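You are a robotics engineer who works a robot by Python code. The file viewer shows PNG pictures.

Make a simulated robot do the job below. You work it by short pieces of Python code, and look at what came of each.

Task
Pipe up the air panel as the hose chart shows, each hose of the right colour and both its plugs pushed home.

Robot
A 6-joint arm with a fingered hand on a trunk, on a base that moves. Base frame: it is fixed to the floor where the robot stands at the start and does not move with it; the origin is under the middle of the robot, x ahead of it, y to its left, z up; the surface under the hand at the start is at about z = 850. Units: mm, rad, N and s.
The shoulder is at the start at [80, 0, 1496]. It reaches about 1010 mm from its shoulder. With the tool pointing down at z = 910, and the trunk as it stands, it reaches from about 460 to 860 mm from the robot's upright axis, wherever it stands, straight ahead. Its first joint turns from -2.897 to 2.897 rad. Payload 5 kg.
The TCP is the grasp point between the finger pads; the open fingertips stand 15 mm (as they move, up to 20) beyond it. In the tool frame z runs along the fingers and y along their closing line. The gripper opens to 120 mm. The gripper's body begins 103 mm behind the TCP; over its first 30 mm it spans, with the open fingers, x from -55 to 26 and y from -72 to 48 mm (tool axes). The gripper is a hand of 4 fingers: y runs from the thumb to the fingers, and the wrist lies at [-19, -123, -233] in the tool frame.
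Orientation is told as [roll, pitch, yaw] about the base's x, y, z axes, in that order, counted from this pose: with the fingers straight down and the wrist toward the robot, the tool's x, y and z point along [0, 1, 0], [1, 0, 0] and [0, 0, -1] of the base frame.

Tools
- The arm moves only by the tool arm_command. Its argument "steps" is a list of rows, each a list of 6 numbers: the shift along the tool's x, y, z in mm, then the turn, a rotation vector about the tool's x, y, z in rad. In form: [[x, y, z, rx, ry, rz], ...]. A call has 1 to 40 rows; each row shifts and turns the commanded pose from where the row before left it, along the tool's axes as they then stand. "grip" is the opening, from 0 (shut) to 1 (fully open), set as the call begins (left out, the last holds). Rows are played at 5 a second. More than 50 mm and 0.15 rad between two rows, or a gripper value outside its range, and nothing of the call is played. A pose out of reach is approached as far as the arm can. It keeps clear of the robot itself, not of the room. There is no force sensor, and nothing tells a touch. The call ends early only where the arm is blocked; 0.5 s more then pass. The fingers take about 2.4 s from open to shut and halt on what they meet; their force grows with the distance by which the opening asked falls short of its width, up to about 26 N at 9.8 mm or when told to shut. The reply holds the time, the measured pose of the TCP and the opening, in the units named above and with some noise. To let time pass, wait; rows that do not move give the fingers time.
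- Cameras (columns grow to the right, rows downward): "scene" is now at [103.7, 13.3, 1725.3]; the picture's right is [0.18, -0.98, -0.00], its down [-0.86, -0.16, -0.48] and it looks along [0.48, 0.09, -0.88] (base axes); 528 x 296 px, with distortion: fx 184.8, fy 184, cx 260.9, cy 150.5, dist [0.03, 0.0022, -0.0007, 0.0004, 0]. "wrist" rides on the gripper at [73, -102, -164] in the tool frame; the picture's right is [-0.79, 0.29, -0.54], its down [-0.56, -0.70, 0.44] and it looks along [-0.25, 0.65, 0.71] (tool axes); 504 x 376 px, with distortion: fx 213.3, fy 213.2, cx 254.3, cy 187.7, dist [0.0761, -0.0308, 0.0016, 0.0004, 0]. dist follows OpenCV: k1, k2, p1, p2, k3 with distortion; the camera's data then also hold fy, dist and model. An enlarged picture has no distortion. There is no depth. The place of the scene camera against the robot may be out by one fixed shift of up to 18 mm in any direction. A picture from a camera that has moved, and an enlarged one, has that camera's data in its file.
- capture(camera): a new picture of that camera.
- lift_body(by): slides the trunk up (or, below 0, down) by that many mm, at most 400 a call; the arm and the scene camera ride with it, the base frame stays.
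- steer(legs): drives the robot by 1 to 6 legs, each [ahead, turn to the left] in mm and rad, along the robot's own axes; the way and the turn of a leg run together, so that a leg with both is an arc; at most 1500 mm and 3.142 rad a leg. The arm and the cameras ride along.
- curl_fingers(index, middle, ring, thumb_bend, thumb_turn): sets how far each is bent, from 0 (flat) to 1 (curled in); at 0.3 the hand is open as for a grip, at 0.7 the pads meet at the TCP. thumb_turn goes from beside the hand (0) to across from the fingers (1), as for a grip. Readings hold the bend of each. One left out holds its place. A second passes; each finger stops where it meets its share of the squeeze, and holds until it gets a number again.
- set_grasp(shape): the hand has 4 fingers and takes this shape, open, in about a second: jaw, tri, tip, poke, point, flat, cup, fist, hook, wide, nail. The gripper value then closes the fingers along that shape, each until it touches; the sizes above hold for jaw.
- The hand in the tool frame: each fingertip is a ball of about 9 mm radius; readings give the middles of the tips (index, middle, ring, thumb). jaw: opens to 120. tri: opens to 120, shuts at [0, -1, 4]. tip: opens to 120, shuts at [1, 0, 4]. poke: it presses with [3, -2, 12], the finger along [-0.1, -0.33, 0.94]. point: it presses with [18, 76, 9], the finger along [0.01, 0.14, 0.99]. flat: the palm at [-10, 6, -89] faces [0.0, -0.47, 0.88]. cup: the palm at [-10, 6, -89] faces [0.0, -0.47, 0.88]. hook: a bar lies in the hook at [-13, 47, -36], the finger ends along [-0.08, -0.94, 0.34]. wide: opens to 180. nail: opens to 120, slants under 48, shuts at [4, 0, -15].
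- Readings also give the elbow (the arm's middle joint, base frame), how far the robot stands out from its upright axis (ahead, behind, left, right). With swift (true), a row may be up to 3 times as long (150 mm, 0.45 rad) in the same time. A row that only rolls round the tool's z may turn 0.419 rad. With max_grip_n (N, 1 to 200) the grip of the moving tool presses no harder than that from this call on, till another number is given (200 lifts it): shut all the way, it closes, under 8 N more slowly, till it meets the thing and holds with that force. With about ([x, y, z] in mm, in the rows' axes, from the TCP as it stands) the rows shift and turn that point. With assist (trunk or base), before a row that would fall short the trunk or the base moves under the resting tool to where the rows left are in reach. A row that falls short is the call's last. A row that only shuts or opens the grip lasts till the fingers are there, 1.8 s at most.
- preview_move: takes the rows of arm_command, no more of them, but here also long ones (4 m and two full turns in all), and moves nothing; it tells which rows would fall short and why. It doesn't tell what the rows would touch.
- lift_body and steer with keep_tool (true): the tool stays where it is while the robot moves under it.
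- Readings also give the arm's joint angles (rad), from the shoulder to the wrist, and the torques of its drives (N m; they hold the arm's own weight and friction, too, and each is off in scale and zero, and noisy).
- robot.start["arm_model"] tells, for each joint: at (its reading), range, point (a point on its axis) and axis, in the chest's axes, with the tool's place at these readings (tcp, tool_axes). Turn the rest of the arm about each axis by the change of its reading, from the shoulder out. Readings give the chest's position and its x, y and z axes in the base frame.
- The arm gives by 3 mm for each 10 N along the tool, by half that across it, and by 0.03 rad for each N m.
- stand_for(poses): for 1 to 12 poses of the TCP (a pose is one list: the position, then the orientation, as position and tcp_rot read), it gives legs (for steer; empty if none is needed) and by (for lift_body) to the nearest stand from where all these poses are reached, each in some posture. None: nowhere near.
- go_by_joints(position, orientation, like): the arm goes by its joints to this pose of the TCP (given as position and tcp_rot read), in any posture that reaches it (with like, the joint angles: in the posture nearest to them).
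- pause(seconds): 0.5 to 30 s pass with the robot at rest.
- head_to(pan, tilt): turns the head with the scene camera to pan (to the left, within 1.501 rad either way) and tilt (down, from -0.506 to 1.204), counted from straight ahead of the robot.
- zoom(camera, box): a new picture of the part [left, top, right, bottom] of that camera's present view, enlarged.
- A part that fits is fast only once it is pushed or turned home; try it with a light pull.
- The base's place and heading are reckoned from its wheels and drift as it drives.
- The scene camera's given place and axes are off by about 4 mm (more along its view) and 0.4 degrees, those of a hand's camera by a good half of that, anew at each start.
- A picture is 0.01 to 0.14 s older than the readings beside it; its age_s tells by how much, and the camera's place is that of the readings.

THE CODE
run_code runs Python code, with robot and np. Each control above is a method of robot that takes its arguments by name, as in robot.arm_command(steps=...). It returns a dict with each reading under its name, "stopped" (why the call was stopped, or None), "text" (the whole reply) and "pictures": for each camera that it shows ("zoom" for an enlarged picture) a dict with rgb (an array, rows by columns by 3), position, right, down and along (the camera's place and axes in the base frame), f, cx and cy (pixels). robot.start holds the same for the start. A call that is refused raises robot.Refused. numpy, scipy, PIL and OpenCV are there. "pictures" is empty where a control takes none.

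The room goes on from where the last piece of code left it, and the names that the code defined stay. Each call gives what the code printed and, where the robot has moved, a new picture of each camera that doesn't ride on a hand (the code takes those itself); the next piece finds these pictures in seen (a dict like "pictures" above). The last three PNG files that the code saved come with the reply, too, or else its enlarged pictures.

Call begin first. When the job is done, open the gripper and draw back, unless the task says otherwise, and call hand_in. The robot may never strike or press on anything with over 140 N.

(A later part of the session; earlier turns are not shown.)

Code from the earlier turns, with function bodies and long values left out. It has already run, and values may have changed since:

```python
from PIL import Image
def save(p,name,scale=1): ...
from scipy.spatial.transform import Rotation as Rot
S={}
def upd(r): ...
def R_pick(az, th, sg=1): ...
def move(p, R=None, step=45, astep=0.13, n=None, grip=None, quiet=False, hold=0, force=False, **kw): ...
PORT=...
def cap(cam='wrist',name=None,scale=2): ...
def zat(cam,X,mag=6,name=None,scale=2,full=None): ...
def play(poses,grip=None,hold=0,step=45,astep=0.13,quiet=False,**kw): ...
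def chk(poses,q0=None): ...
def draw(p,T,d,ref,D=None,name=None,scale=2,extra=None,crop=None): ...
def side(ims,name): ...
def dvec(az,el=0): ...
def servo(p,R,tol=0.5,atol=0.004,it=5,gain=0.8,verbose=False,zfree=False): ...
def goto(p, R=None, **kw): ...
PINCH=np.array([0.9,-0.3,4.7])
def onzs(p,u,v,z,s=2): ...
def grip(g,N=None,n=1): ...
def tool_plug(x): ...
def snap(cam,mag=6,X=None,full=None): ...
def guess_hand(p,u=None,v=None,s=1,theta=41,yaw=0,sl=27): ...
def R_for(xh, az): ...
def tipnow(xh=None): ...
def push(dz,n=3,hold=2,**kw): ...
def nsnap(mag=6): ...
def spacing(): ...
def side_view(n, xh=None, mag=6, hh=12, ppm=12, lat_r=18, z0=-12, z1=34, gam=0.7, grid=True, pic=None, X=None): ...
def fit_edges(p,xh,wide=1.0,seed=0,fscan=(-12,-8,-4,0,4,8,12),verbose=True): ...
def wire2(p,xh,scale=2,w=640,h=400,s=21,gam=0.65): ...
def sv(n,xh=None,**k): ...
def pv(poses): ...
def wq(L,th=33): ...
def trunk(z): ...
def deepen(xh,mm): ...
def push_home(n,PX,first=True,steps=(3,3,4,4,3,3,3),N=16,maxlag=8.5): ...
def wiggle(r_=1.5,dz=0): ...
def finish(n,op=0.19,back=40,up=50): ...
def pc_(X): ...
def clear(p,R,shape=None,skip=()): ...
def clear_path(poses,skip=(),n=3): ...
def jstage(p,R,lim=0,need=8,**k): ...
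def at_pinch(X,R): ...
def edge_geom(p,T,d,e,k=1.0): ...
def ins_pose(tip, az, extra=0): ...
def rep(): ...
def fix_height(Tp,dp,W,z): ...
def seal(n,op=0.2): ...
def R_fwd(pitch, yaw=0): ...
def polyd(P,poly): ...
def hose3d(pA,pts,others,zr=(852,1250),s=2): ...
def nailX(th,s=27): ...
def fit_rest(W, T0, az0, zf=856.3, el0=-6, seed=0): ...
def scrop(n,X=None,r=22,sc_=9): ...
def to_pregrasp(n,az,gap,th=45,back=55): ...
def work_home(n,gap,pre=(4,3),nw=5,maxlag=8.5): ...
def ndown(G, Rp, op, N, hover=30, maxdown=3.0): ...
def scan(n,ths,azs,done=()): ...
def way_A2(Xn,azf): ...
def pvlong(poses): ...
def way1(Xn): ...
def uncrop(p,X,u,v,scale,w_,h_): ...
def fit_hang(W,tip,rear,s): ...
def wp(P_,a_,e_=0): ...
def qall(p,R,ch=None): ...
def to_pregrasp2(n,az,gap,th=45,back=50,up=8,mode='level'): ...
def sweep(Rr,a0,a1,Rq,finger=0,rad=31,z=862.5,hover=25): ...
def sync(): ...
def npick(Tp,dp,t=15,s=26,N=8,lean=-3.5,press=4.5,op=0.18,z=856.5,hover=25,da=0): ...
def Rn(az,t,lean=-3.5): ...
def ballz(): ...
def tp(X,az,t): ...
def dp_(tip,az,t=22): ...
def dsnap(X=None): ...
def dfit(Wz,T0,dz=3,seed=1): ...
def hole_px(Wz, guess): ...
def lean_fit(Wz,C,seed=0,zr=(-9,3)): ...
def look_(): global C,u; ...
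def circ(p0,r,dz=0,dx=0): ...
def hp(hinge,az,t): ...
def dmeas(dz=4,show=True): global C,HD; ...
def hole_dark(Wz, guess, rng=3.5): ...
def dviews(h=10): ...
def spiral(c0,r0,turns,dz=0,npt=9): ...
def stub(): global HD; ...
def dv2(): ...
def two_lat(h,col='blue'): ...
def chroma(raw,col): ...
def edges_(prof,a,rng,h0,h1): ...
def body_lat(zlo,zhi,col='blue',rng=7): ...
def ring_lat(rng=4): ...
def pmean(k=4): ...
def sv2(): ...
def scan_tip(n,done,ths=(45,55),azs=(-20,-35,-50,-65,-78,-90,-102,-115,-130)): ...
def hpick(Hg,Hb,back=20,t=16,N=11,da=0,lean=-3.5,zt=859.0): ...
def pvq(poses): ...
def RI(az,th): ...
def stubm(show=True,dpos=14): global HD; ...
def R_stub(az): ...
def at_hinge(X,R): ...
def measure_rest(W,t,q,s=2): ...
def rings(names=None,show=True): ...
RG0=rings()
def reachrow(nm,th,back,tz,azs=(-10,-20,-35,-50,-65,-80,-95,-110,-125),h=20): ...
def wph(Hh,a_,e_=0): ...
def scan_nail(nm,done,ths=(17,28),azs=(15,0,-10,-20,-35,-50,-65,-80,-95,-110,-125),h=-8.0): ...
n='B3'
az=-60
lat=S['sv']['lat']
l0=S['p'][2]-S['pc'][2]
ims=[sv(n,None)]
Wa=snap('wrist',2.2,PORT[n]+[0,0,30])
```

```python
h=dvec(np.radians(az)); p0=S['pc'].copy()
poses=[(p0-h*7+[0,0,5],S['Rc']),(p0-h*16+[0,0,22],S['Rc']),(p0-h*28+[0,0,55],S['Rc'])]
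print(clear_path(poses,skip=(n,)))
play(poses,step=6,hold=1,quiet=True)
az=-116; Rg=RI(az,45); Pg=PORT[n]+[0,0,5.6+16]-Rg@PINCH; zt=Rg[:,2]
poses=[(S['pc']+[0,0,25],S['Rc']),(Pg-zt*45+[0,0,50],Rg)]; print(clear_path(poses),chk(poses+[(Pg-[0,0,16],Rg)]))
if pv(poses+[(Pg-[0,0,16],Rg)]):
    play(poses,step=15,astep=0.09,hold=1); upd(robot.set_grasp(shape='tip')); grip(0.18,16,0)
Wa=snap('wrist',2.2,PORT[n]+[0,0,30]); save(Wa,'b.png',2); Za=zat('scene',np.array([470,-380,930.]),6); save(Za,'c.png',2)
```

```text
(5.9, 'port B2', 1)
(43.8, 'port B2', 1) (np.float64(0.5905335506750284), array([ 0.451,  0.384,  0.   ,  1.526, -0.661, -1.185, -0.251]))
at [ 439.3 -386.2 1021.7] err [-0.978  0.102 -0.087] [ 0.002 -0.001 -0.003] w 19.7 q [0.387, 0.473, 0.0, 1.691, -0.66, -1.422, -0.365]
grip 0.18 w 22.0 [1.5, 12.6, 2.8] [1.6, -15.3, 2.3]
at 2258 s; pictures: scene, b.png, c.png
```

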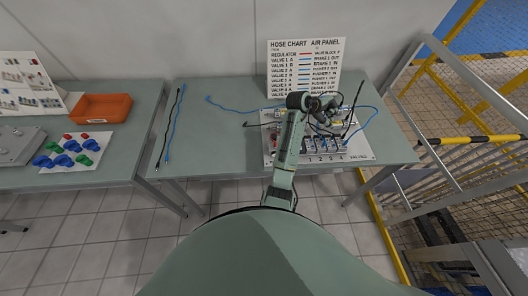

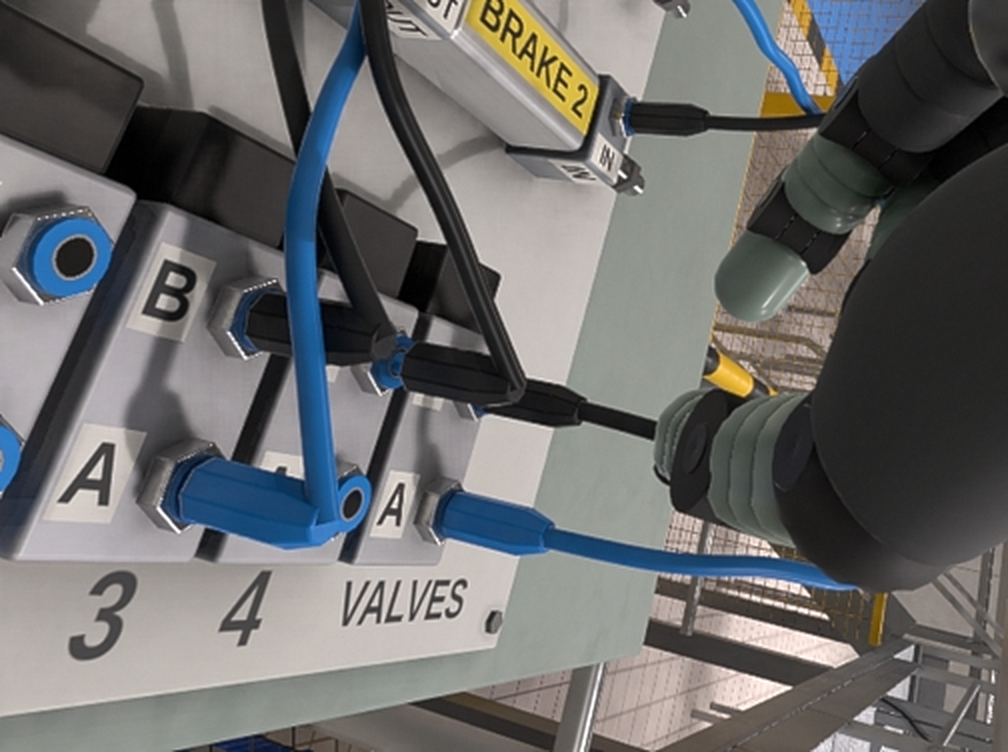

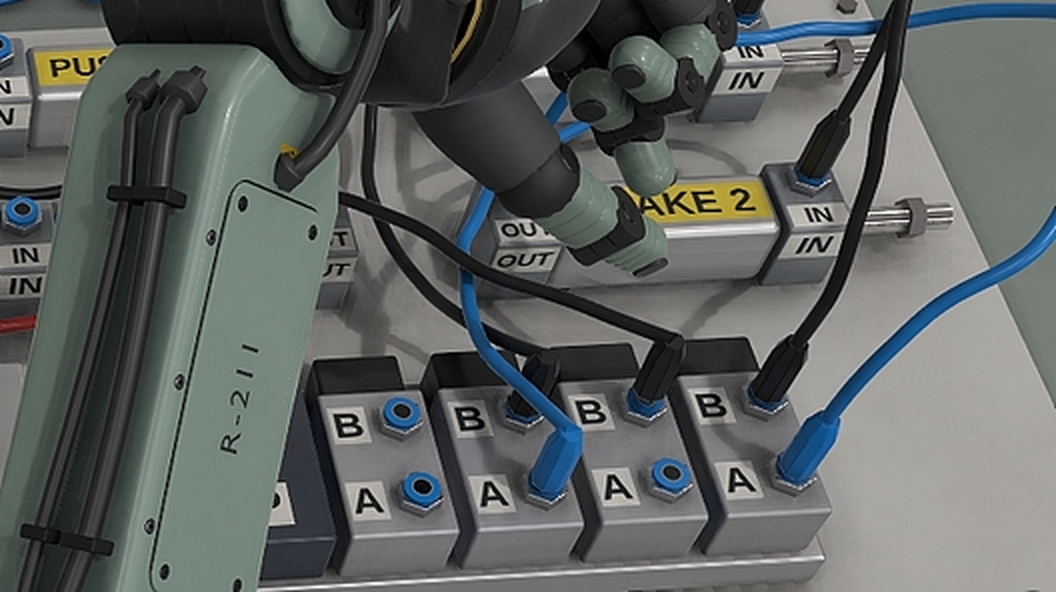

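```python
az=-106; Rg=RI(az,45); Pg=PORT[n]+[0,0,5.6+16]-Rg@PINCH; zt=Rg[:,2]
grip(0.2,16,1)
poses=[(Pg-zt*15+[0,0,40],Rg),(Pg-zt*8+[0,0,12],Rg)]; print(clear_path(poses+[(Pg-[0,0,6],Rg)],skip=(n,)))
if pv(poses+[(Pg-[0,0,16],Rg)]):
    play(poses,step=10,astep=0.07,hold=1,quiet=True); goto(Pg,Rg,step=5,hold=1,quiet=True); servo(Pg,Rg,tol=1.2,atol=.03,it=2)
    a=sv(n,None,z1=42,lat_r=26,ppm=9); Zs=zat('scene',PORT[n]+[0,0,20],6); side([a,draw(Zs,None,None,None,scale=4,crop=(PORT[n]+[0,0,20],450,450))],'a.png')
```

```text
grip 0.2 w 23.7 [0.8, 21.4, 5.3] [0.2, -22.0, 3.1]
(11.7, 'valves', 0)
servo left [-0.389  0.815 -1.533] [-0.003 -0.006  0.006] its 1
at 2264 s; pictures: scene, a.png
```

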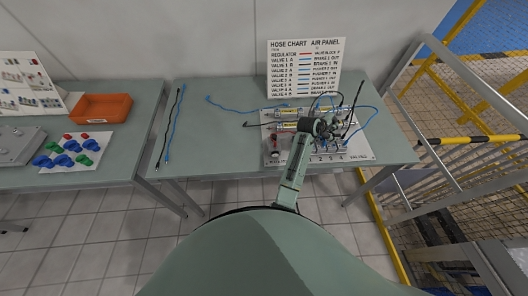

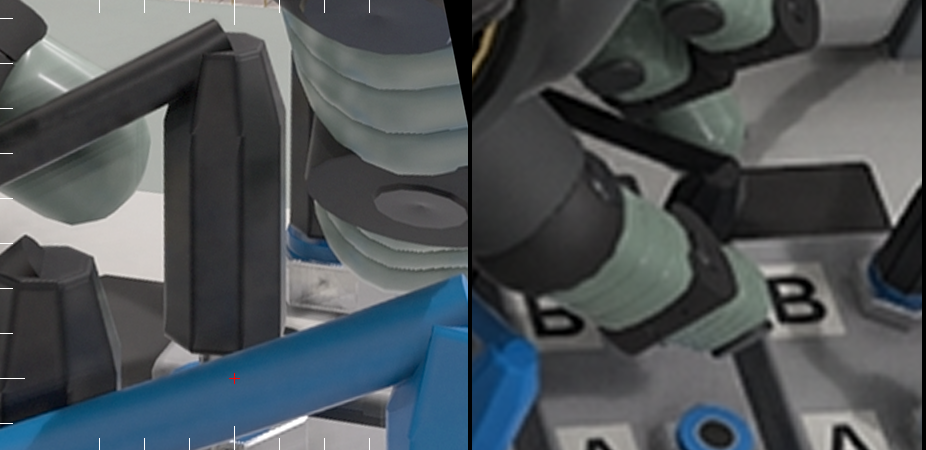

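```python
h=dvec(np.radians(az)); move(S['pc']+h*0.8+S['sv']['lat']*0.4,hold=1,quiet=True); grip(0,16,2); print('spacing %.1f'%spacing())
z0=S['p'][2]; ims=[sv(n,None,z1=26)]
for dz in (3,3): push(dz,n=2,hold=1)
move(S['pc']+[-1.3,0.3,0],quiet=True); ims.append(sv(n,None,z1=26))
for i in range(3):
    lag=S['p'][2]-S['pc'][2]; wiggle(2.0,1.5 if lag<7.5 else 0.5); ims.append(sv(n,None,z1=26))
    if spacing()<23: break
print('travel %.1f'%(z0-S['p'][2]),spacing()); side(ims,'a.png')
```

```text
grip 0 w 6.5 [2.0, 13.0, 4.7] [0.2, -13.8, 3.2]
spacing 26.9
p [ 425.8 -415.9  940.3] lag [ 1.73  -0.225  2.183] [2.0, 13.0, 4.7] [-0.6, -14.3, 2.8] tq 15.62 7.6 
p [ 425.1 -414.5  938.1] lag [1.03  1.175 2.983] [2.0, 13.0, 4.7] [-0.6, -14.3, 2.8] tq 12.44 5.71 
p [ 424.7 -413.7  937.7] lag [1.93  1.675 4.083] [1.8, 14.7, 5.3] [-1.1, -13.0, 3.3] tq 10.77 5.18 
p [ 424.6 -414.7  937.2] lag [1.83  0.675 5.083] [2.3, 13.0, 5.1] [-1.6, -13.2, 2.5] tq 11.72 5.24 
p [ 424.9 -414.6  937.2] lag [2.13  0.775 6.583] [1.7, 14.2, 4.8] [-1.6, -13.2, 2.5] tq 9.83 4.47 
travel 4.2 27.693681589850055
at 2276 s; pictures: scene, a.png
```

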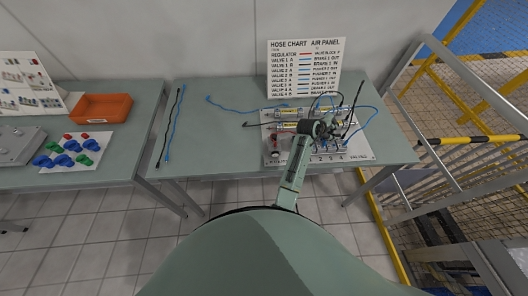

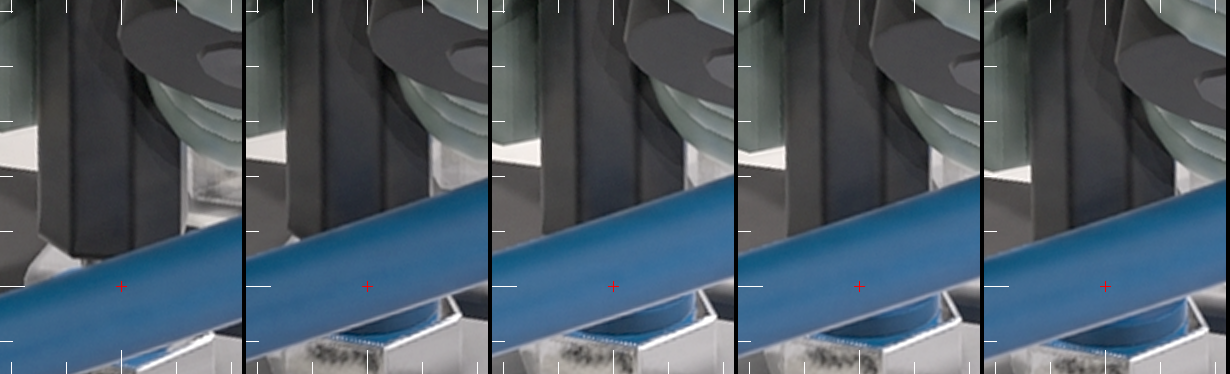

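```python
ims=[]
def sview(nm): 
    Zs=zat('scene',PORT[nm]+[0,0,10],6); return side_view(nm,None,z1=26,z0=-12,ppm=10,lat_r=12,pic=Zs,gam=0.6)
for i in range(4):
    lag=S['p'][2]-S['pc'][2]; wiggle(2.0,1.5 if lag<7.0 else 0.5); ims.append(sv(n,None,z1=26))
    if spacing()<23: break
ims.append(sview(n))
print('travel %.1f'%(z0-S['p'][2]),spacing()); side(ims,'a.png')
```

```text
p [ 425.4 -414.8  933.4] lag [2.63  0.575 4.283] [1.7, 14.2, 4.8] [-1.6, -13.2, 2.5] tq 10.26 4.41 
p [ 424.4 -415.3  931.8] lag [1.63  0.075 4.183] [1.7, 14.2, 4.8] [-1.6, -13.2, 2.5] tq 10.19 5.02 
p [ 424.4 -415.4  931.5] lag [ 1.63  -0.025  5.383] [1.7, 14.2, 4.8] [-1.6, -13.2, 2.5] tq 10.23 4.1 
p [ 423.8 -415.   931.2] lag [1.03  0.375 6.583] [1.7, 14.2, 4.8] [-3.1, -11.8, 2.7] tq 8.13 3.52 
travel 10.2 26.522631845275082
at 2284 s; pictures: scene, a.png
```

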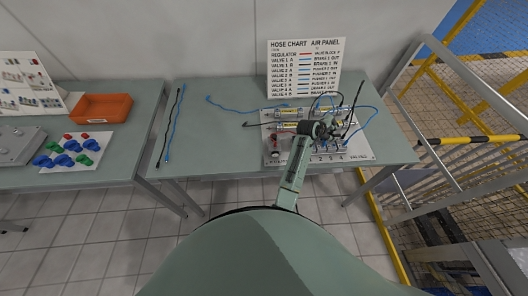

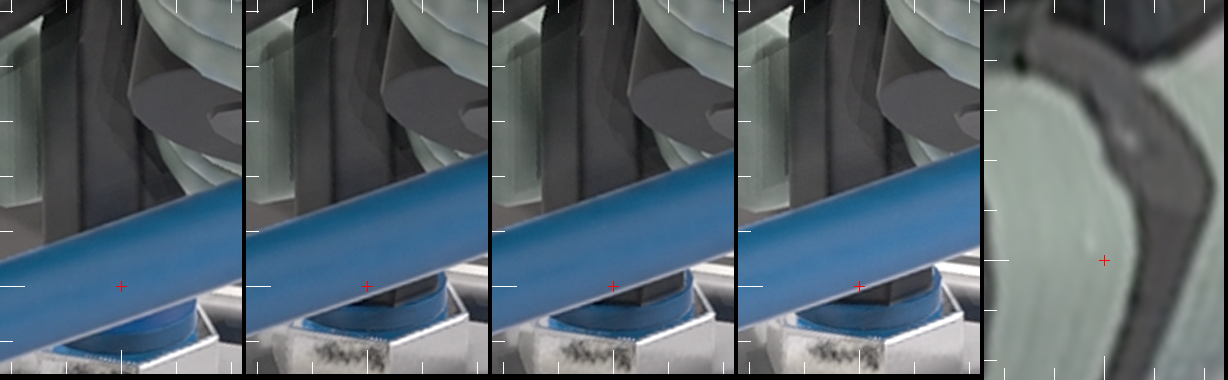

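```python
ims=seal(n); side(ims,'a.png'); z=S['Rc'][:,2]; move(S['pc']-z*10+[0,0,35],step=8,quiet=True); move(S['pc']+[0,30,90],step=25)
Za=zat('scene',np.array([560,-200,880.]),3.3); save(Za,'c.png',2); Wa=snap('wrist',3,PORT[n]+[0,0,10]); save(Wa,'b.png',1.6)
```

```text
p [ 424.3 -415.7  933.1] lag [ 1.53  -0.325 -0.1  ] [1.7, 14.2, 4.8] [-2.6, -12.5, 3.2] tq 15.53 9.74 
p [ 422.8 -415.3  932.9] lag [ 0.03   0.075 -2.8  ] [1.7, 14.2, 4.8] [-1.8, -11.4, 2.8] tq 16.69 10.18 
p [ 423.  -415.4  932.6] lag [ 0.23  -0.025 -1.6  ] [1.7, 14.2, 4.8] [-1.8, -11.4, 2.8] tq 15.66 9.04 
p [ 425.  -414.6  931.1] lag [2.23  0.775 3.9  ] [1.7, 14.2, 4.8] [-2.3, -11.6, 2.5] tq 9.62 4.57 
p [ 425.2 -414.8  931.3] lag [2.43  0.575 0.7  ] [1.7, 14.2, 4.8] [-2.3, -11.6, 2.5] tq 12.32 6.59 
grip 0.2 w 26.7 [1.3, 20.8, 4.9] [-0.5, -21.7, 2.9]
at [ 425.5 -379.3 1063.3] err [ 0.799 -0.736  0.638] [ 0.003  0.004 -0.004] w 26.4 margin 0.54
at 2292 s; pictures: scene, a.png, c.png, b.png
```

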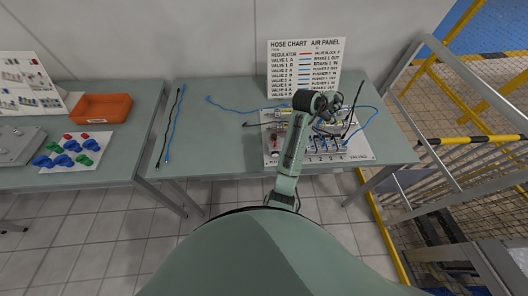

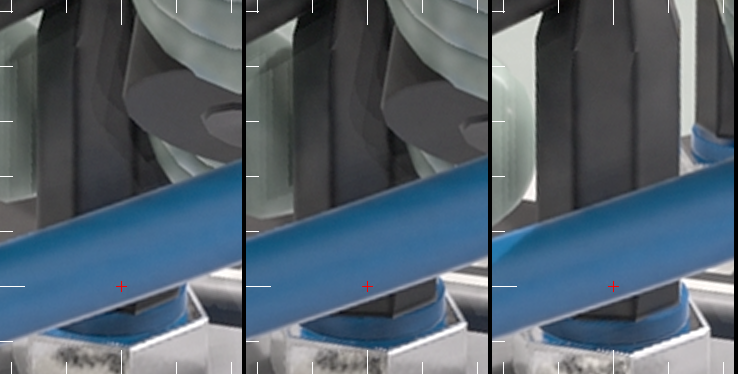

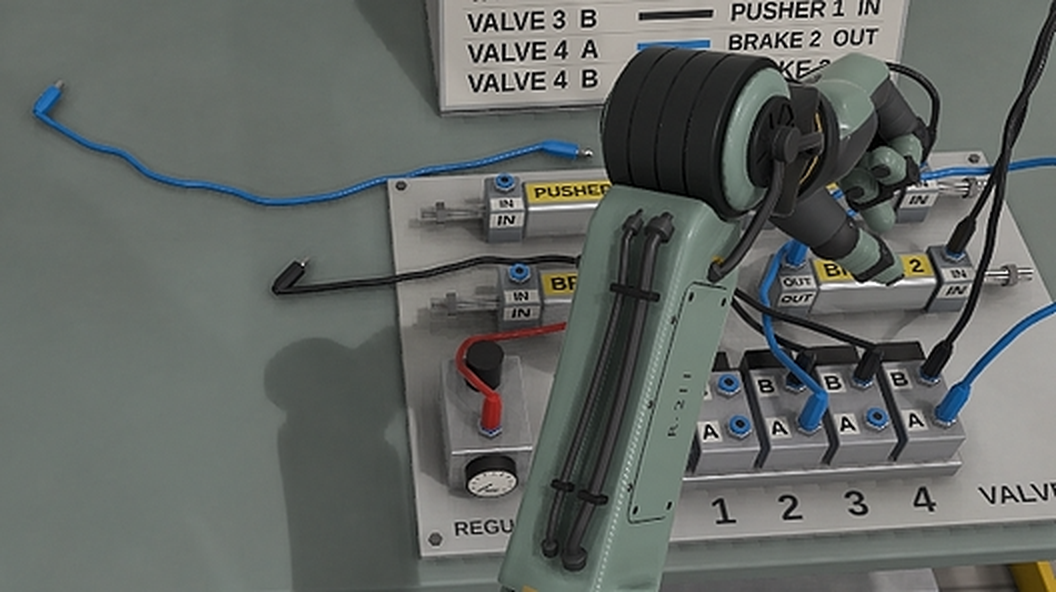

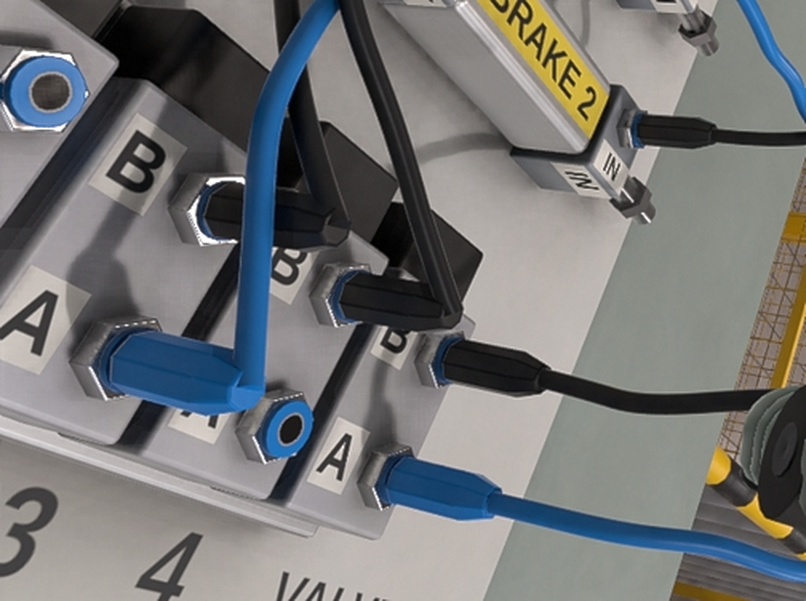

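```python
poses=[(np.array([480,-200,1090.]),RI(-106,60)),(np.array([560,120,1020.]),Rn(70,15))]
print(clear_path(poses),chk(poses)[0])
if pv(poses): play(poses,step=35,astep=0.12)
trunk(1483)
r=upd(robot.steer(legs=[[100,0]],keep_tool=True)); print(r['robot x, y, heading'],r['stopped']); sync(); S['Rc']=S['R'].copy()
def recal(names):
    g=rings(names); e=np.median([g[k]-RG0[k] for k in g],0); print('drift',e)
    for k in PORT: PORT[k]=PORT[k]+np.r_[e,0]
recal(['p1in','p1out','b1in','b1out','B1','A1'])
```

```text
(104.8, 'port B2', 0) 0.19359953274210917
at [ 562.3  122.5 1021.3] err [2.3 2.5 1.3] [-0.003  0.007 -0.002] w 26.3 q [-0.19, 0.482, 0.0, 1.794, -0.169, -1.552, 0.579]
trunk [-168.8, -0.5, 1480.5] tool off [2.8 2.4 1.1] None
[-69.4, -1.7, 0.002] None
{'p1in': [0.9, 0.0], 'p1out': [1.2, -0.1], 'b1in': [1.0, -0.2], 'b1out': [1.2, -0.2], 'B1': [1.3, -0.5], 'A1': [1.2, -0.6]}
drift [1.11  0.045]
at 2300 s; pictures: scene, a.png
```

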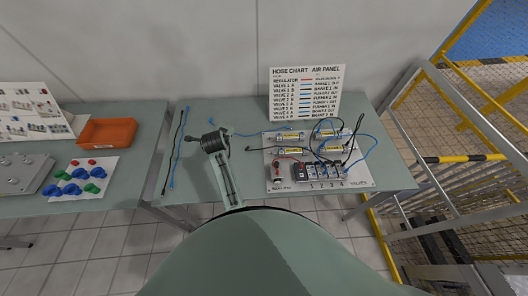

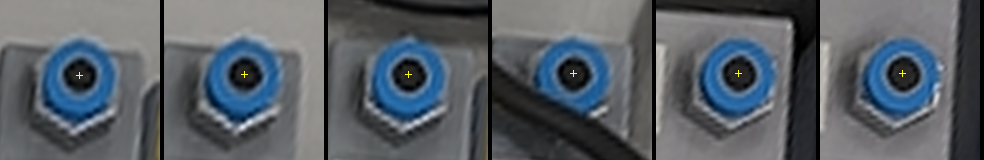

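```python
upd(robot.set_grasp(shape='poke')); print(S['r']['fingertips'])
Rq=R_pick(np.radians(85),np.radians(5)); move(np.array([600,-30,945.]),Rq,step=30,hold=1)
W=snap('wrist',3,np.array([615,-10,856.])); save(W,'a.png',2)
```

```text
[[3.7, 9.1, 5.8], [-11.5, -4.8, -50.9], [-33.2, -8.2, -61.1], [14.1, 0.1, -44.2]]
at [598.9 -29.8 944.8] err [-1.1  0.2 -0.2] [ 0.005 -0.001  0.002] w 0.1 margin 0.60
at 2304 s; pictures: scene, a.png
```

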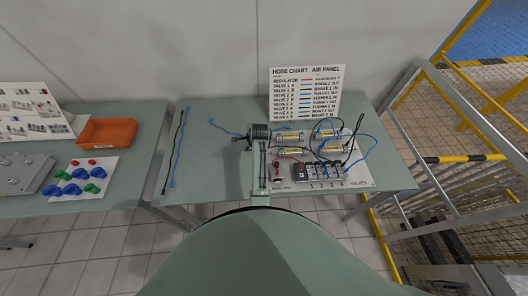

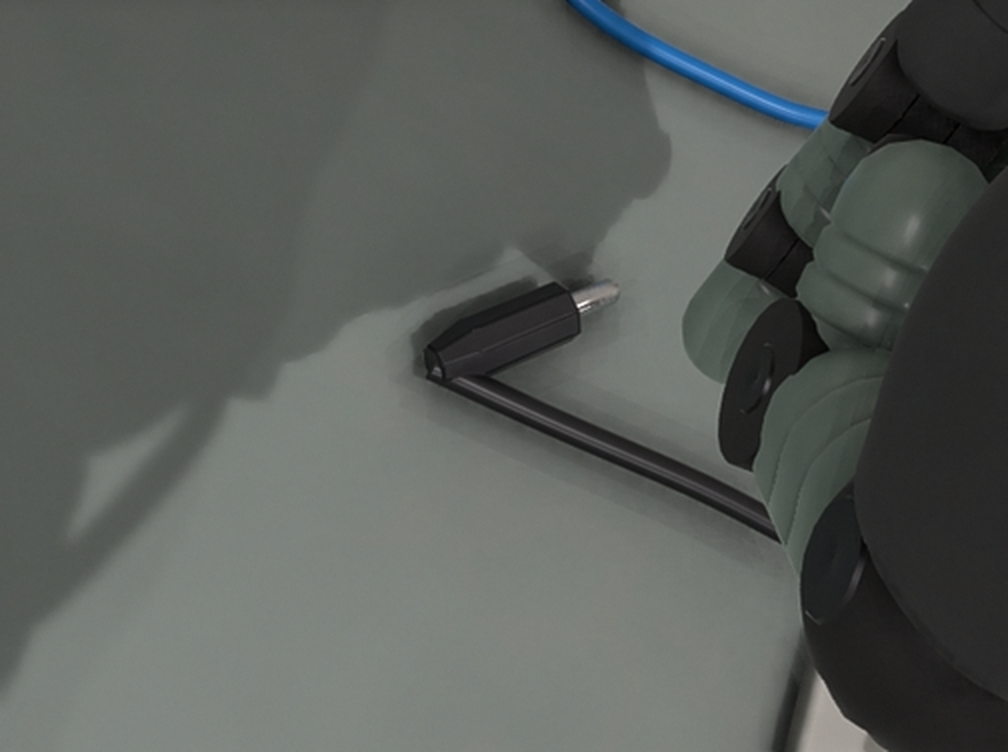

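```python
Rr=onzs(W,430,365,856); Tt=onzs(W,620,289,856); Hh=onzs(W,775,525,855); print(Rr,Tt,np.degrees(np.arctan2(*(Tt-Rr)[1::-1])),np.degrees(np.arctan2(*(Hh-Rr)[1::-1])))
def sweep2(Rr,AR,Rq,finger=0,z=861.5,hover=25):
    ft=np.array(S['r']['fingertips'][finger]); P=lambda a,rad,h=0: (np.r_[Rr[:2]+rad*dvec(np.radians(a))[:2],z+h]-Rq@ft)
    a0,r0=AR[0]
    goto(P(a0,r0,hover),Rq,step=18,hold=1,quiet=True); goto(P(a0,r0,10),Rq,step=8,hold=1,quiet=True); servo(P(a0,r0,10),Rq,tol=1.2,atol=.02,it=2); goto(P(a0,r0),Rq,step=4,hold=1,quiet=True); rep()
    off=S['pc']-S['p']; play([(P(a,r)+off,S['Rc']) for a,r in AR[1:]],step=6,hold=1,quiet=True); rep()
    move(S['pc']+[0,0,25],step=8,quiet=True)
print([clear(np.r_[Rr[:2]+42*dvec(np.radians(a))[:2],862]-Rq@np.array([3.7,9.1,5.8]),Rq,skip=('table',))[0] for a in (-66,-30,0)])
```

```text
[612.459   4.531 856.   ] [646.64 -28.31 856.  ] -43.8552801888577 -91.12989384564902
[(32.8, 'p1rod', 6), (50.2, 'p1rod', 6), (68.1, 'panel', 6)]
at 2304 s; pictures: none, as the robot has not moved
```

```python
sweep2(Rr,[(-69,45),(-56,42),(-42,37),(-25,33),(-5,31),(15,31),(32,31),(48,31)],Rq)
Rp=Rn(78,22); move(np.array([610,-12,935.]),Rp,step=25,hold=1,quiet=True); upd(robot.set_grasp(shape='nail')); grip(0.18,9,0)
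W=snap('wrist',3,np.array([615,25,856.])); save(W,'a.png',2)
```

```text
servo left [ 0.68   1.241 -0.094] [ 0.006 -0.004 -0.   ] its 1
[628.6 -41.6 866.7] lag [ 1.112 -1.247  1.211] [3.2, 0.4, 3.9] [8.3, -4.4, -49.3] 18.29 10.77
[630.6  25.6 864.2] lag [-0.785  0.264  0.305] [3.2, 0.4, 3.9] [8.3, -4.4, -49.3] 18.31 10.58
grip 0.18 w 21.5 [3.8, 18.8, -15.6] [3.0, -20.7, -17.0]
at 2318 s; pictures: scene, a.png
```

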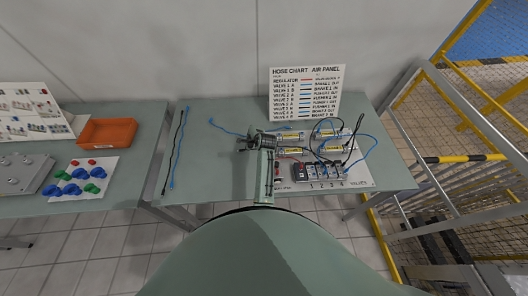

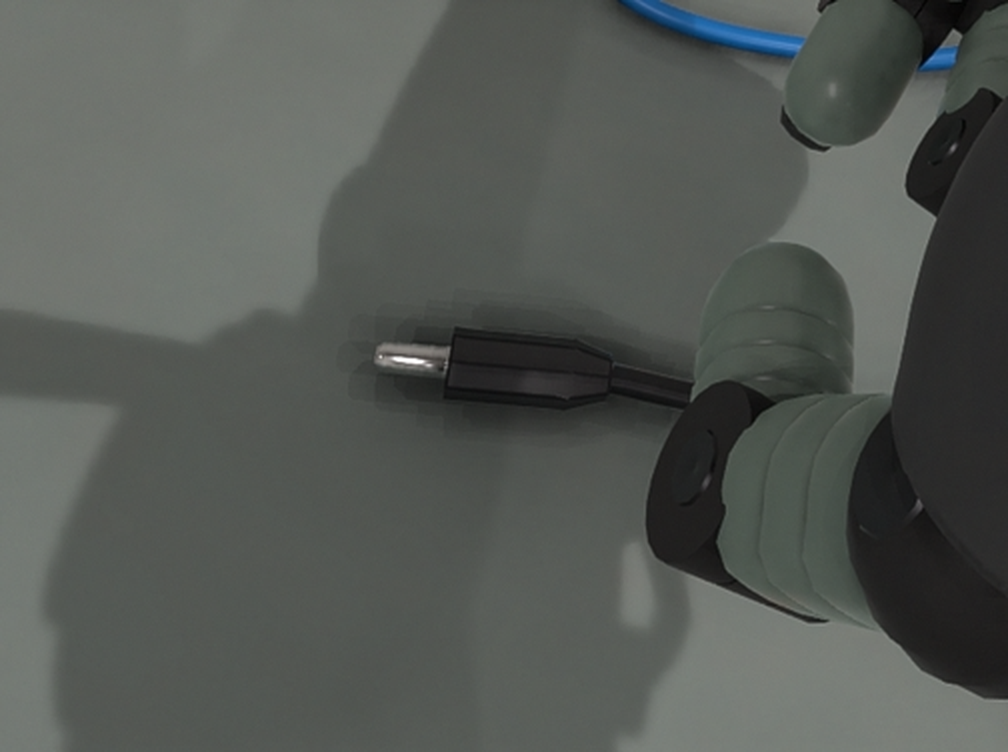

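```python
Tp,dp,im=measure_rest(W,(374,355),(612,377)); XH,H=npick(Tp,dp,t=21,s=26,N=9); side([im,wire2(H,XH,1.8,560,400,gam=0.5)],'a.png')
```

```text
len 46.7
T [616.644  49.479 856.307] az 93.6 el 0.0 score 99.4
grip 0.18 w 21.8 [4.4, 20.2, -14.0] [3.1, -21.5, -15.2]
servo left [-0.055 -0.213  0.063] [-0.004  0.004 -0.005] its 0
down [-0.245 -2.187  4.137] lag 7.8 tips z [862.259 861.402]
grip 0 w 7.1 [5.1, 10.1, -14.1] [3.8, -17.2, -18.0]
spacing 27.6
lifted, spacing 28.2
tip [28.5 -4.7 -4.5] th,yaw,roll [20.1 -3.8 -1.4] facing 2.2 s 27.2 off [-0.5 -0.1  1.5] k -2.6 | alt 64.6@2.2 64.6@2.5 64.6@2.4 60.9@0.5 54.6@6.3 53.5@-4.8
at 2329 s; pictures: scene, a.png
```

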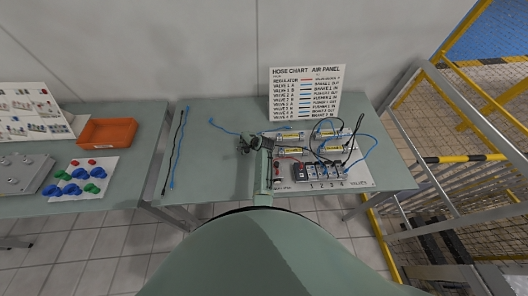

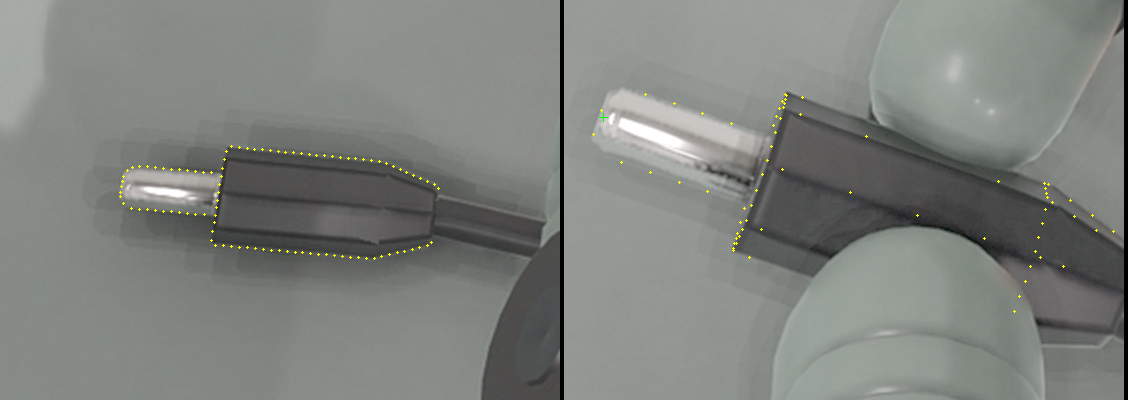

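```python
T,d=tipnow(); print(T-46*d,np.degrees(np.arctan2(d[1],d[0]))); HB3=PORT['B3']+[0,0,32]
Wp=[((613,0,905),-84,-86),((617,-12,955),-86,-58),((630,-45,1050),-92,-30),((665,-140,1190),-100,-22),((705,-290,1250),-110,-22),((715,-400,1250),-115,-22)]
poses=[wph(*w) for w in Wp]; print([round(np.linalg.norm(np.array(w[0])-HB3)) for w in Wp],clear_path(poses),chk(poses))
if pvlong(poses):
    for q_ in poses:
        play([q_],step=14,astep=0.06,hold=0,quiet=True); print('%.1f'%spacing())
        if spacing()<24.5: break
Wa=cap('wrist','b.png',2); Za=zat('scene',np.array([580,-330,930.]),4); save(Za,'c.png',2)
```

```text
[618.83    2.393 879.911] 95.99582896262164
[459, 448, 437, 440, 431, 420] (30.7, 'table', 4) (np.float64(0.5189414787200144), array([ 0.305,  0.986,  0.   ,  1.   , -0.798, -1.282, -0.166]))
10 ok
26.7
26.9
26.9
26.9
26.9
26.9
at 2344 s; pictures: scene, b.png, c.png
```

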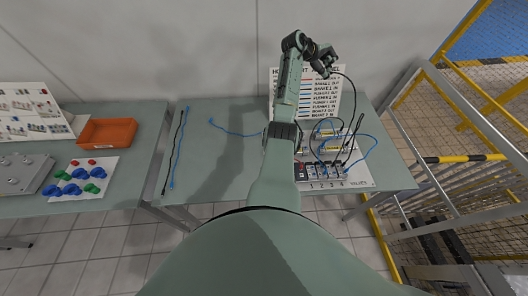

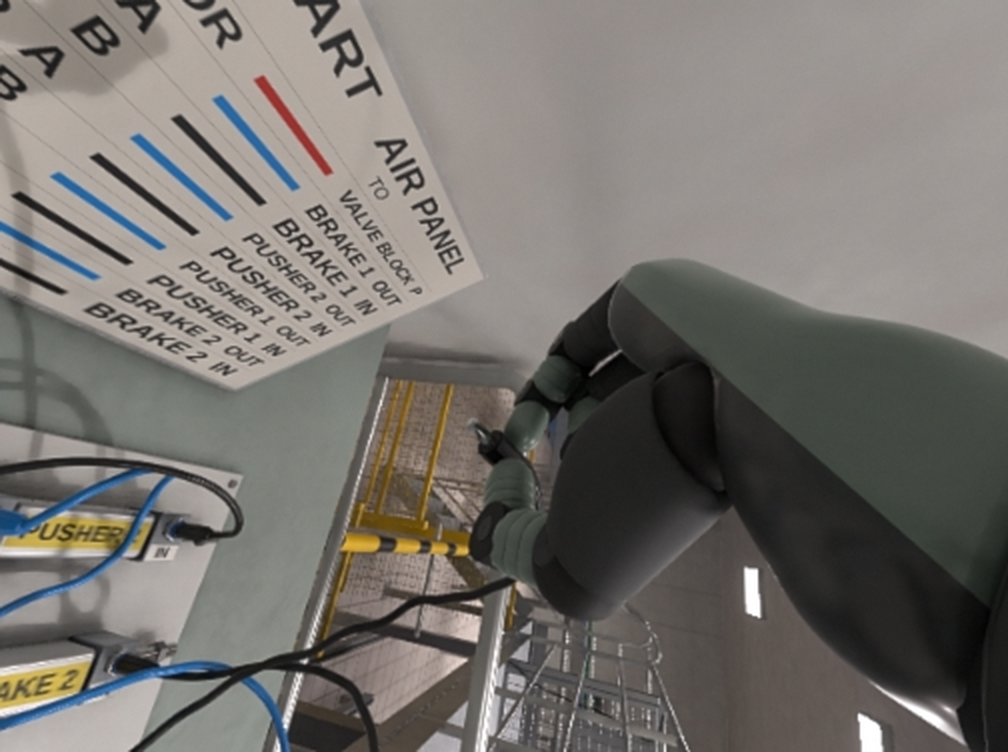

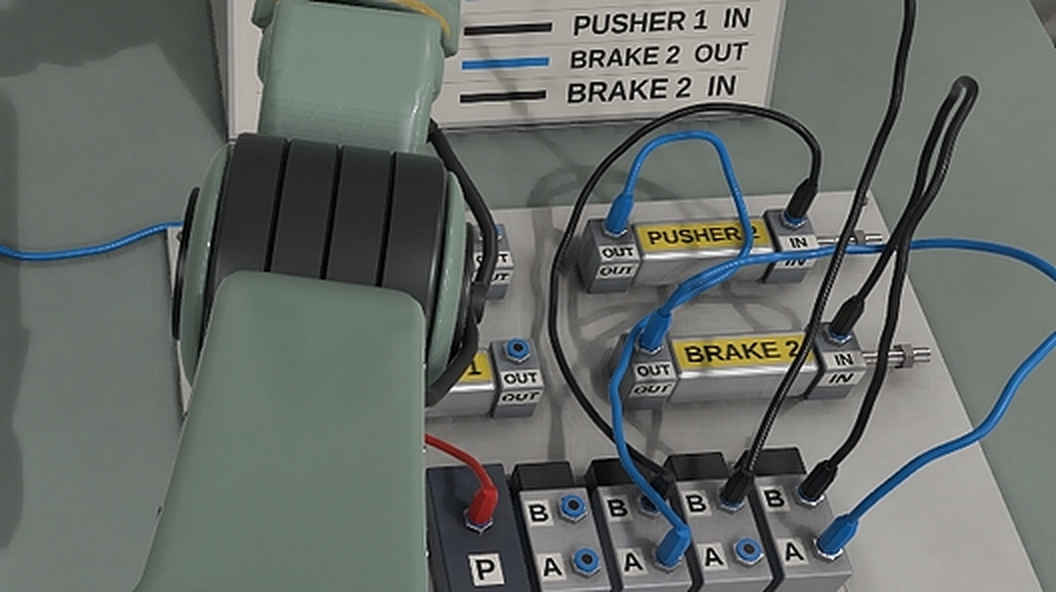

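```python
H=nsnap(4); Image.fromarray(draw(dict(H,rgb=(255*(H['rgb']/255.)**0.6).astype(np.uint8)),None,None,None,scale=1.8)).save('a.png')
Zs=zat('scene',S['p'],4); save(Zs,'b.png',2); print(spacing())
```

```text
26.92470984059067
at 2344 s; pictures: a.png, b.png
```

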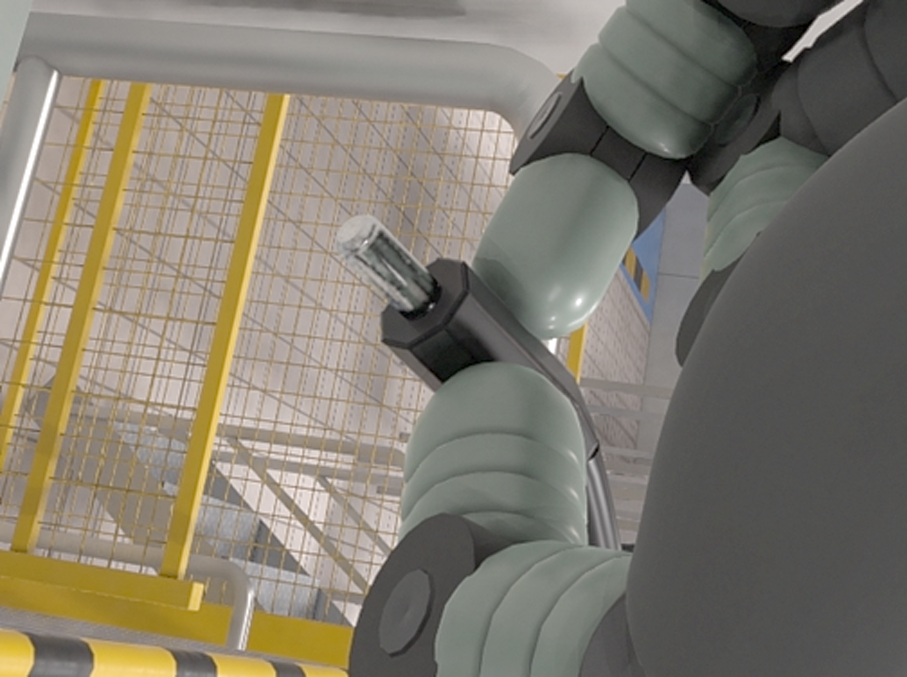

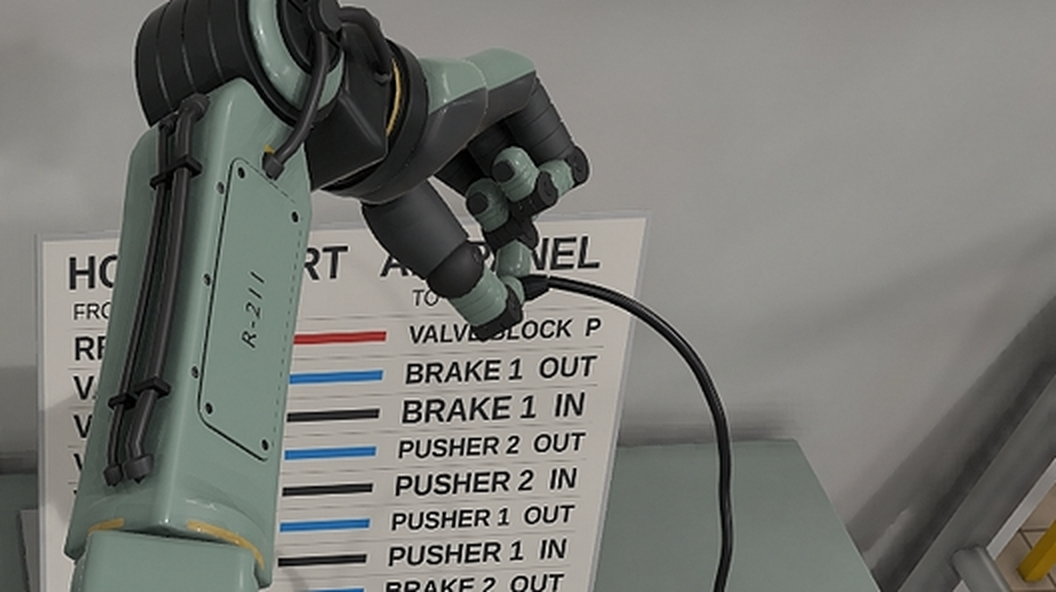

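```python
Wq=[((700,-290,1220),70,40),((662,-140,1160),80,35),((632,-40,1030),88,35),((622,5,935),90,32),((620,15,890),90,26)]
poses=[at_pinch(X,Rn(a,t)) for X,a,t in Wq]; print([round(np.linalg.norm(np.array(w[0])-HB3)) for w in Wq],clear_path(poses),chk(poses)[0])
if pvlong(poses):
    for q_ in poses:
        play([q_],step=14,astep=0.06,hold=0,quiet=True); print('%.1f'%spacing())
        if spacing()<24: break
H=nsnap(4); Image.fromarray(draw(dict(H,rgb=(255*(H['rgb']/255.)**0.6).astype(np.uint8)),None,None,None,scale=1.5)).save('a.png'); Za=zat('scene',np.array([580,-200,930.]),3.5); save(Za,'c.png',2)
```

```text
[408, 422, 438, 466, 477] (25.7, 'table', 4) 0.4755266412869996
10 ok
26.9
26.9
26.9
26.9
26.9
at 2360 s; pictures: scene, a.png, c.png
```

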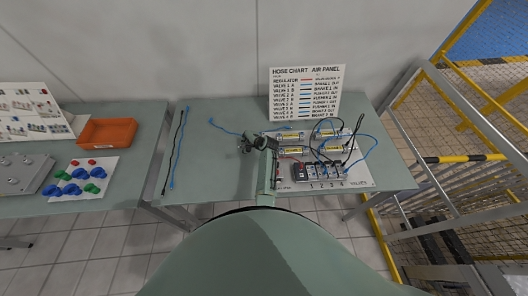

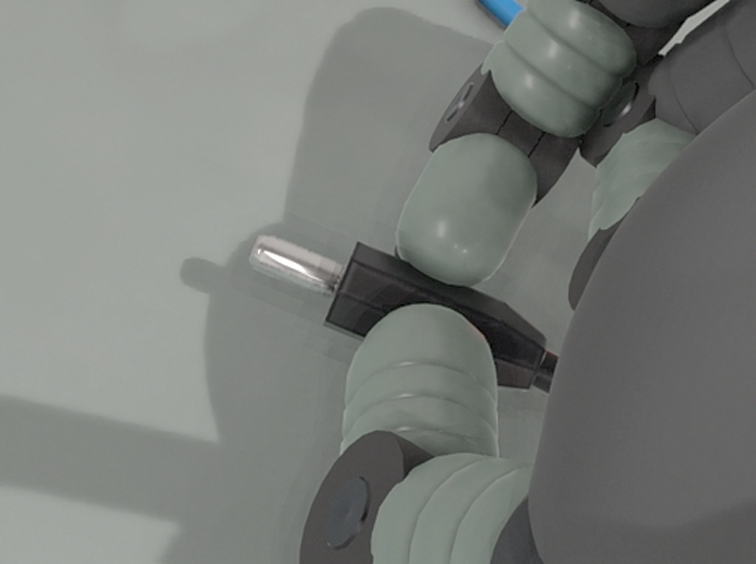

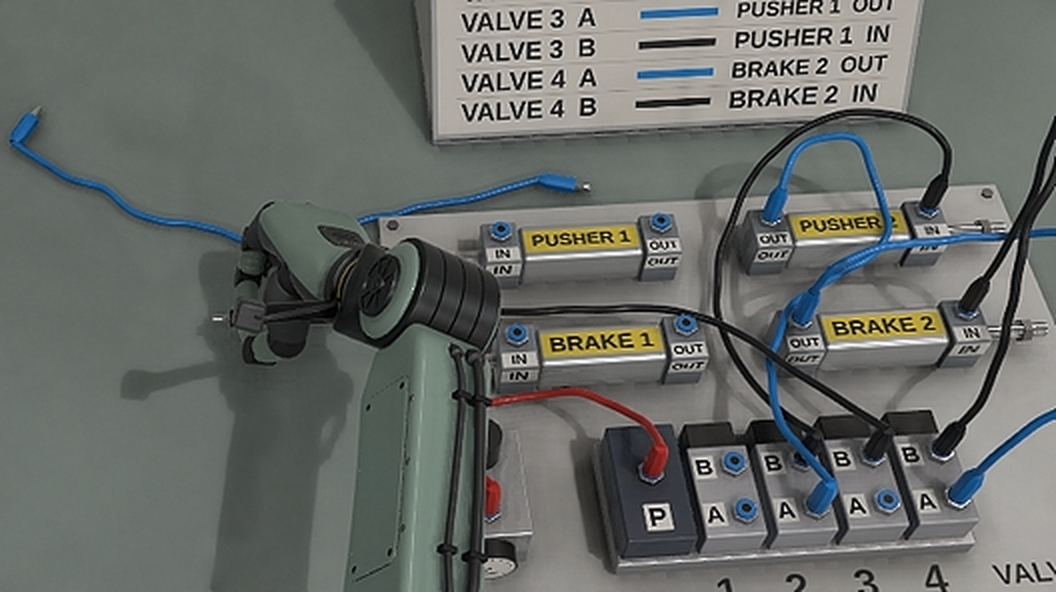

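```python
H=nsnap(); XH=fit_edges(H,guess_hand(H,theta=18,sl=27),wide=1.0)
def wpg(Hh,a_,b_,e_):
    # hinge at Hh, fingers toward a_, the plug's rear leaning e_ degrees toward azimuth b_
    R_=Rot.from_rotvec(dvec(np.radians(b_+90))*np.radians(e_)).as_matrix()@R_for(XH,np.radians(a_)); T_,d_,_=tool_plug(XH)
    return np.array(Hh,float)-R_@(T_-46*d_),R_
q_=wpg((625,-15,930),-88,-85,65); print(q_[1]@tool_plug(XH)[1],clear_path([q_]))
play([q_],step=10,astep=0.05,hold=1,quiet=True); H=nsnap(); XH=fit_edges(H,XH,wide=1.0); ims=[wire2(H,XH,1.4,420,320,gam=0.5)]
q_=wpg((650,-70,975),-98,-80,48); print(clear_path([q_]))
play([q_],step=10,astep=0.05,hold=1,quiet=True); H=nsnap(); XH=fit_edges(H,XH,wide=1.0); ims.append(wire2(H,XH,1.4,420,320,gam=0.5)); side(ims,'a.png'); print(spacing())
Za=zat('scene',np.array([580,-250,930.]),3.5); save(Za,'c.png',2)
```

```text
tip [29.  -3.  -1.4] th,yaw,roll [22.2  1.6 28.3] facing -2.4 s 27.8 off [-1.7 -0.4  4.1] k -1.6 | alt 59.3@-2.6 59.3@-2.4 59.2@-2.6 57.1@-2.6 53.0@-3.3 50.7@3.6
[-0.079  0.903 -0.423] (31.0, 'table', 4)
tip [29.6 -3.8 -4. ] th,yaw,roll [ 14.3   0.3 -21.9] facing 5.0 s 26.9 off [-1.4 -0.6  5.4] k -2.9 | alt 61.5@4.9 61.4@4.8 61.1@5.1 59.3@5.1 57.3@1.8 53.5@-7.7
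(65.1, 'table', 1)
tip [29.1  1.1  1.2] th,yaw,roll [26.5  9.4 29.2] facing -10.1 s 29.7 off [-2.  -0.4  4.2] k -2.0 | alt 68.2@-10.1 68.2@-10.1 68.0@-8.7 67.9@-8.5 67.8@-8.9 67.3@7.4
26.92470984059067
at 2366 s; pictures: scene, a.png, c.png
```

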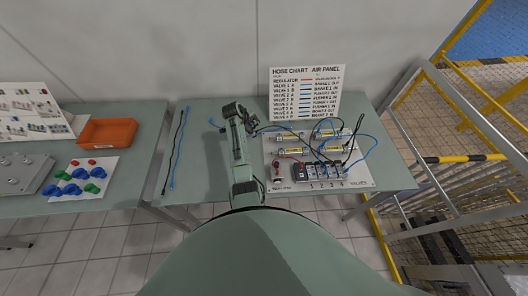

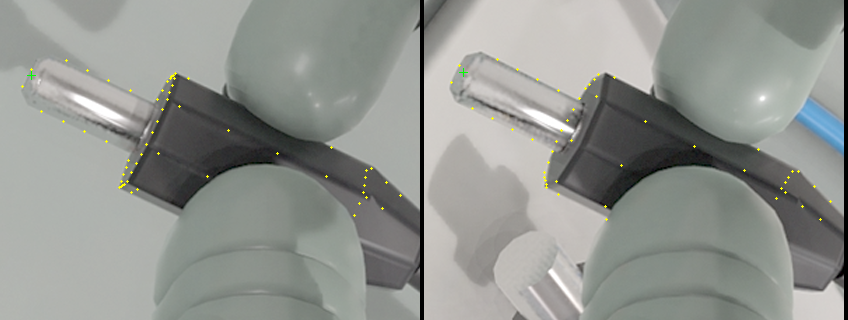

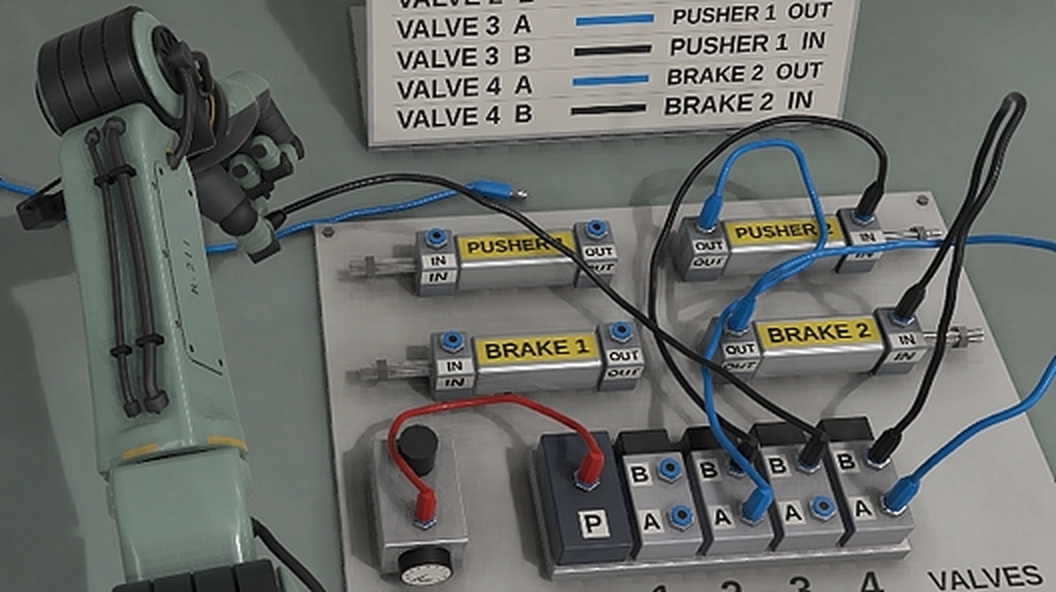

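```python
XH=fit_edges(H,guess_hand(H,theta=4,sl=27),wide=0.6,fscan=(-4,4)); print(tipnow())
ft=np.array(S['r']['fingertips']); Rq=Rn(62,52); q_=at_pinch((662,-205,975),Rq); print(clear_path([q_]),chk([q_])[0])
play([q_],step=10,astep=0.05,hold=2,quiet=True); H=nsnap(); print(spacing())
Image.fromarray(draw(dict(H,rgb=(255*(H['rgb']/255.)**0.5).astype(np.uint8)),None,None,None,scale=1.4)).save('a.png')
Za=zat('scene',np.array([580,-300,1000.]),3.5); save(Za,'c.png',2); cap('wrist','b.png',1.5)
```

```text
tip [31.9 -4.6 -7.6] th,yaw,roll [ 9.5 -1.5 27.4] facing 10.1 s 28.0 off [-0.7 -0.5  3.8] k -4.5 | alt 78.6@10.1 78.2@9.9 78.2@10.4 77.9@10.2 71.4@10.0 53.2@8.8
(array([643.668, -32.182, 949.172]), array([-0.141,  0.79 , -0.597]))
(45.4, 'p1', 6) 0.6271669388680614
25.160683615514106
at 2373 s; pictures: scene, a.png, c.png, b.png
```

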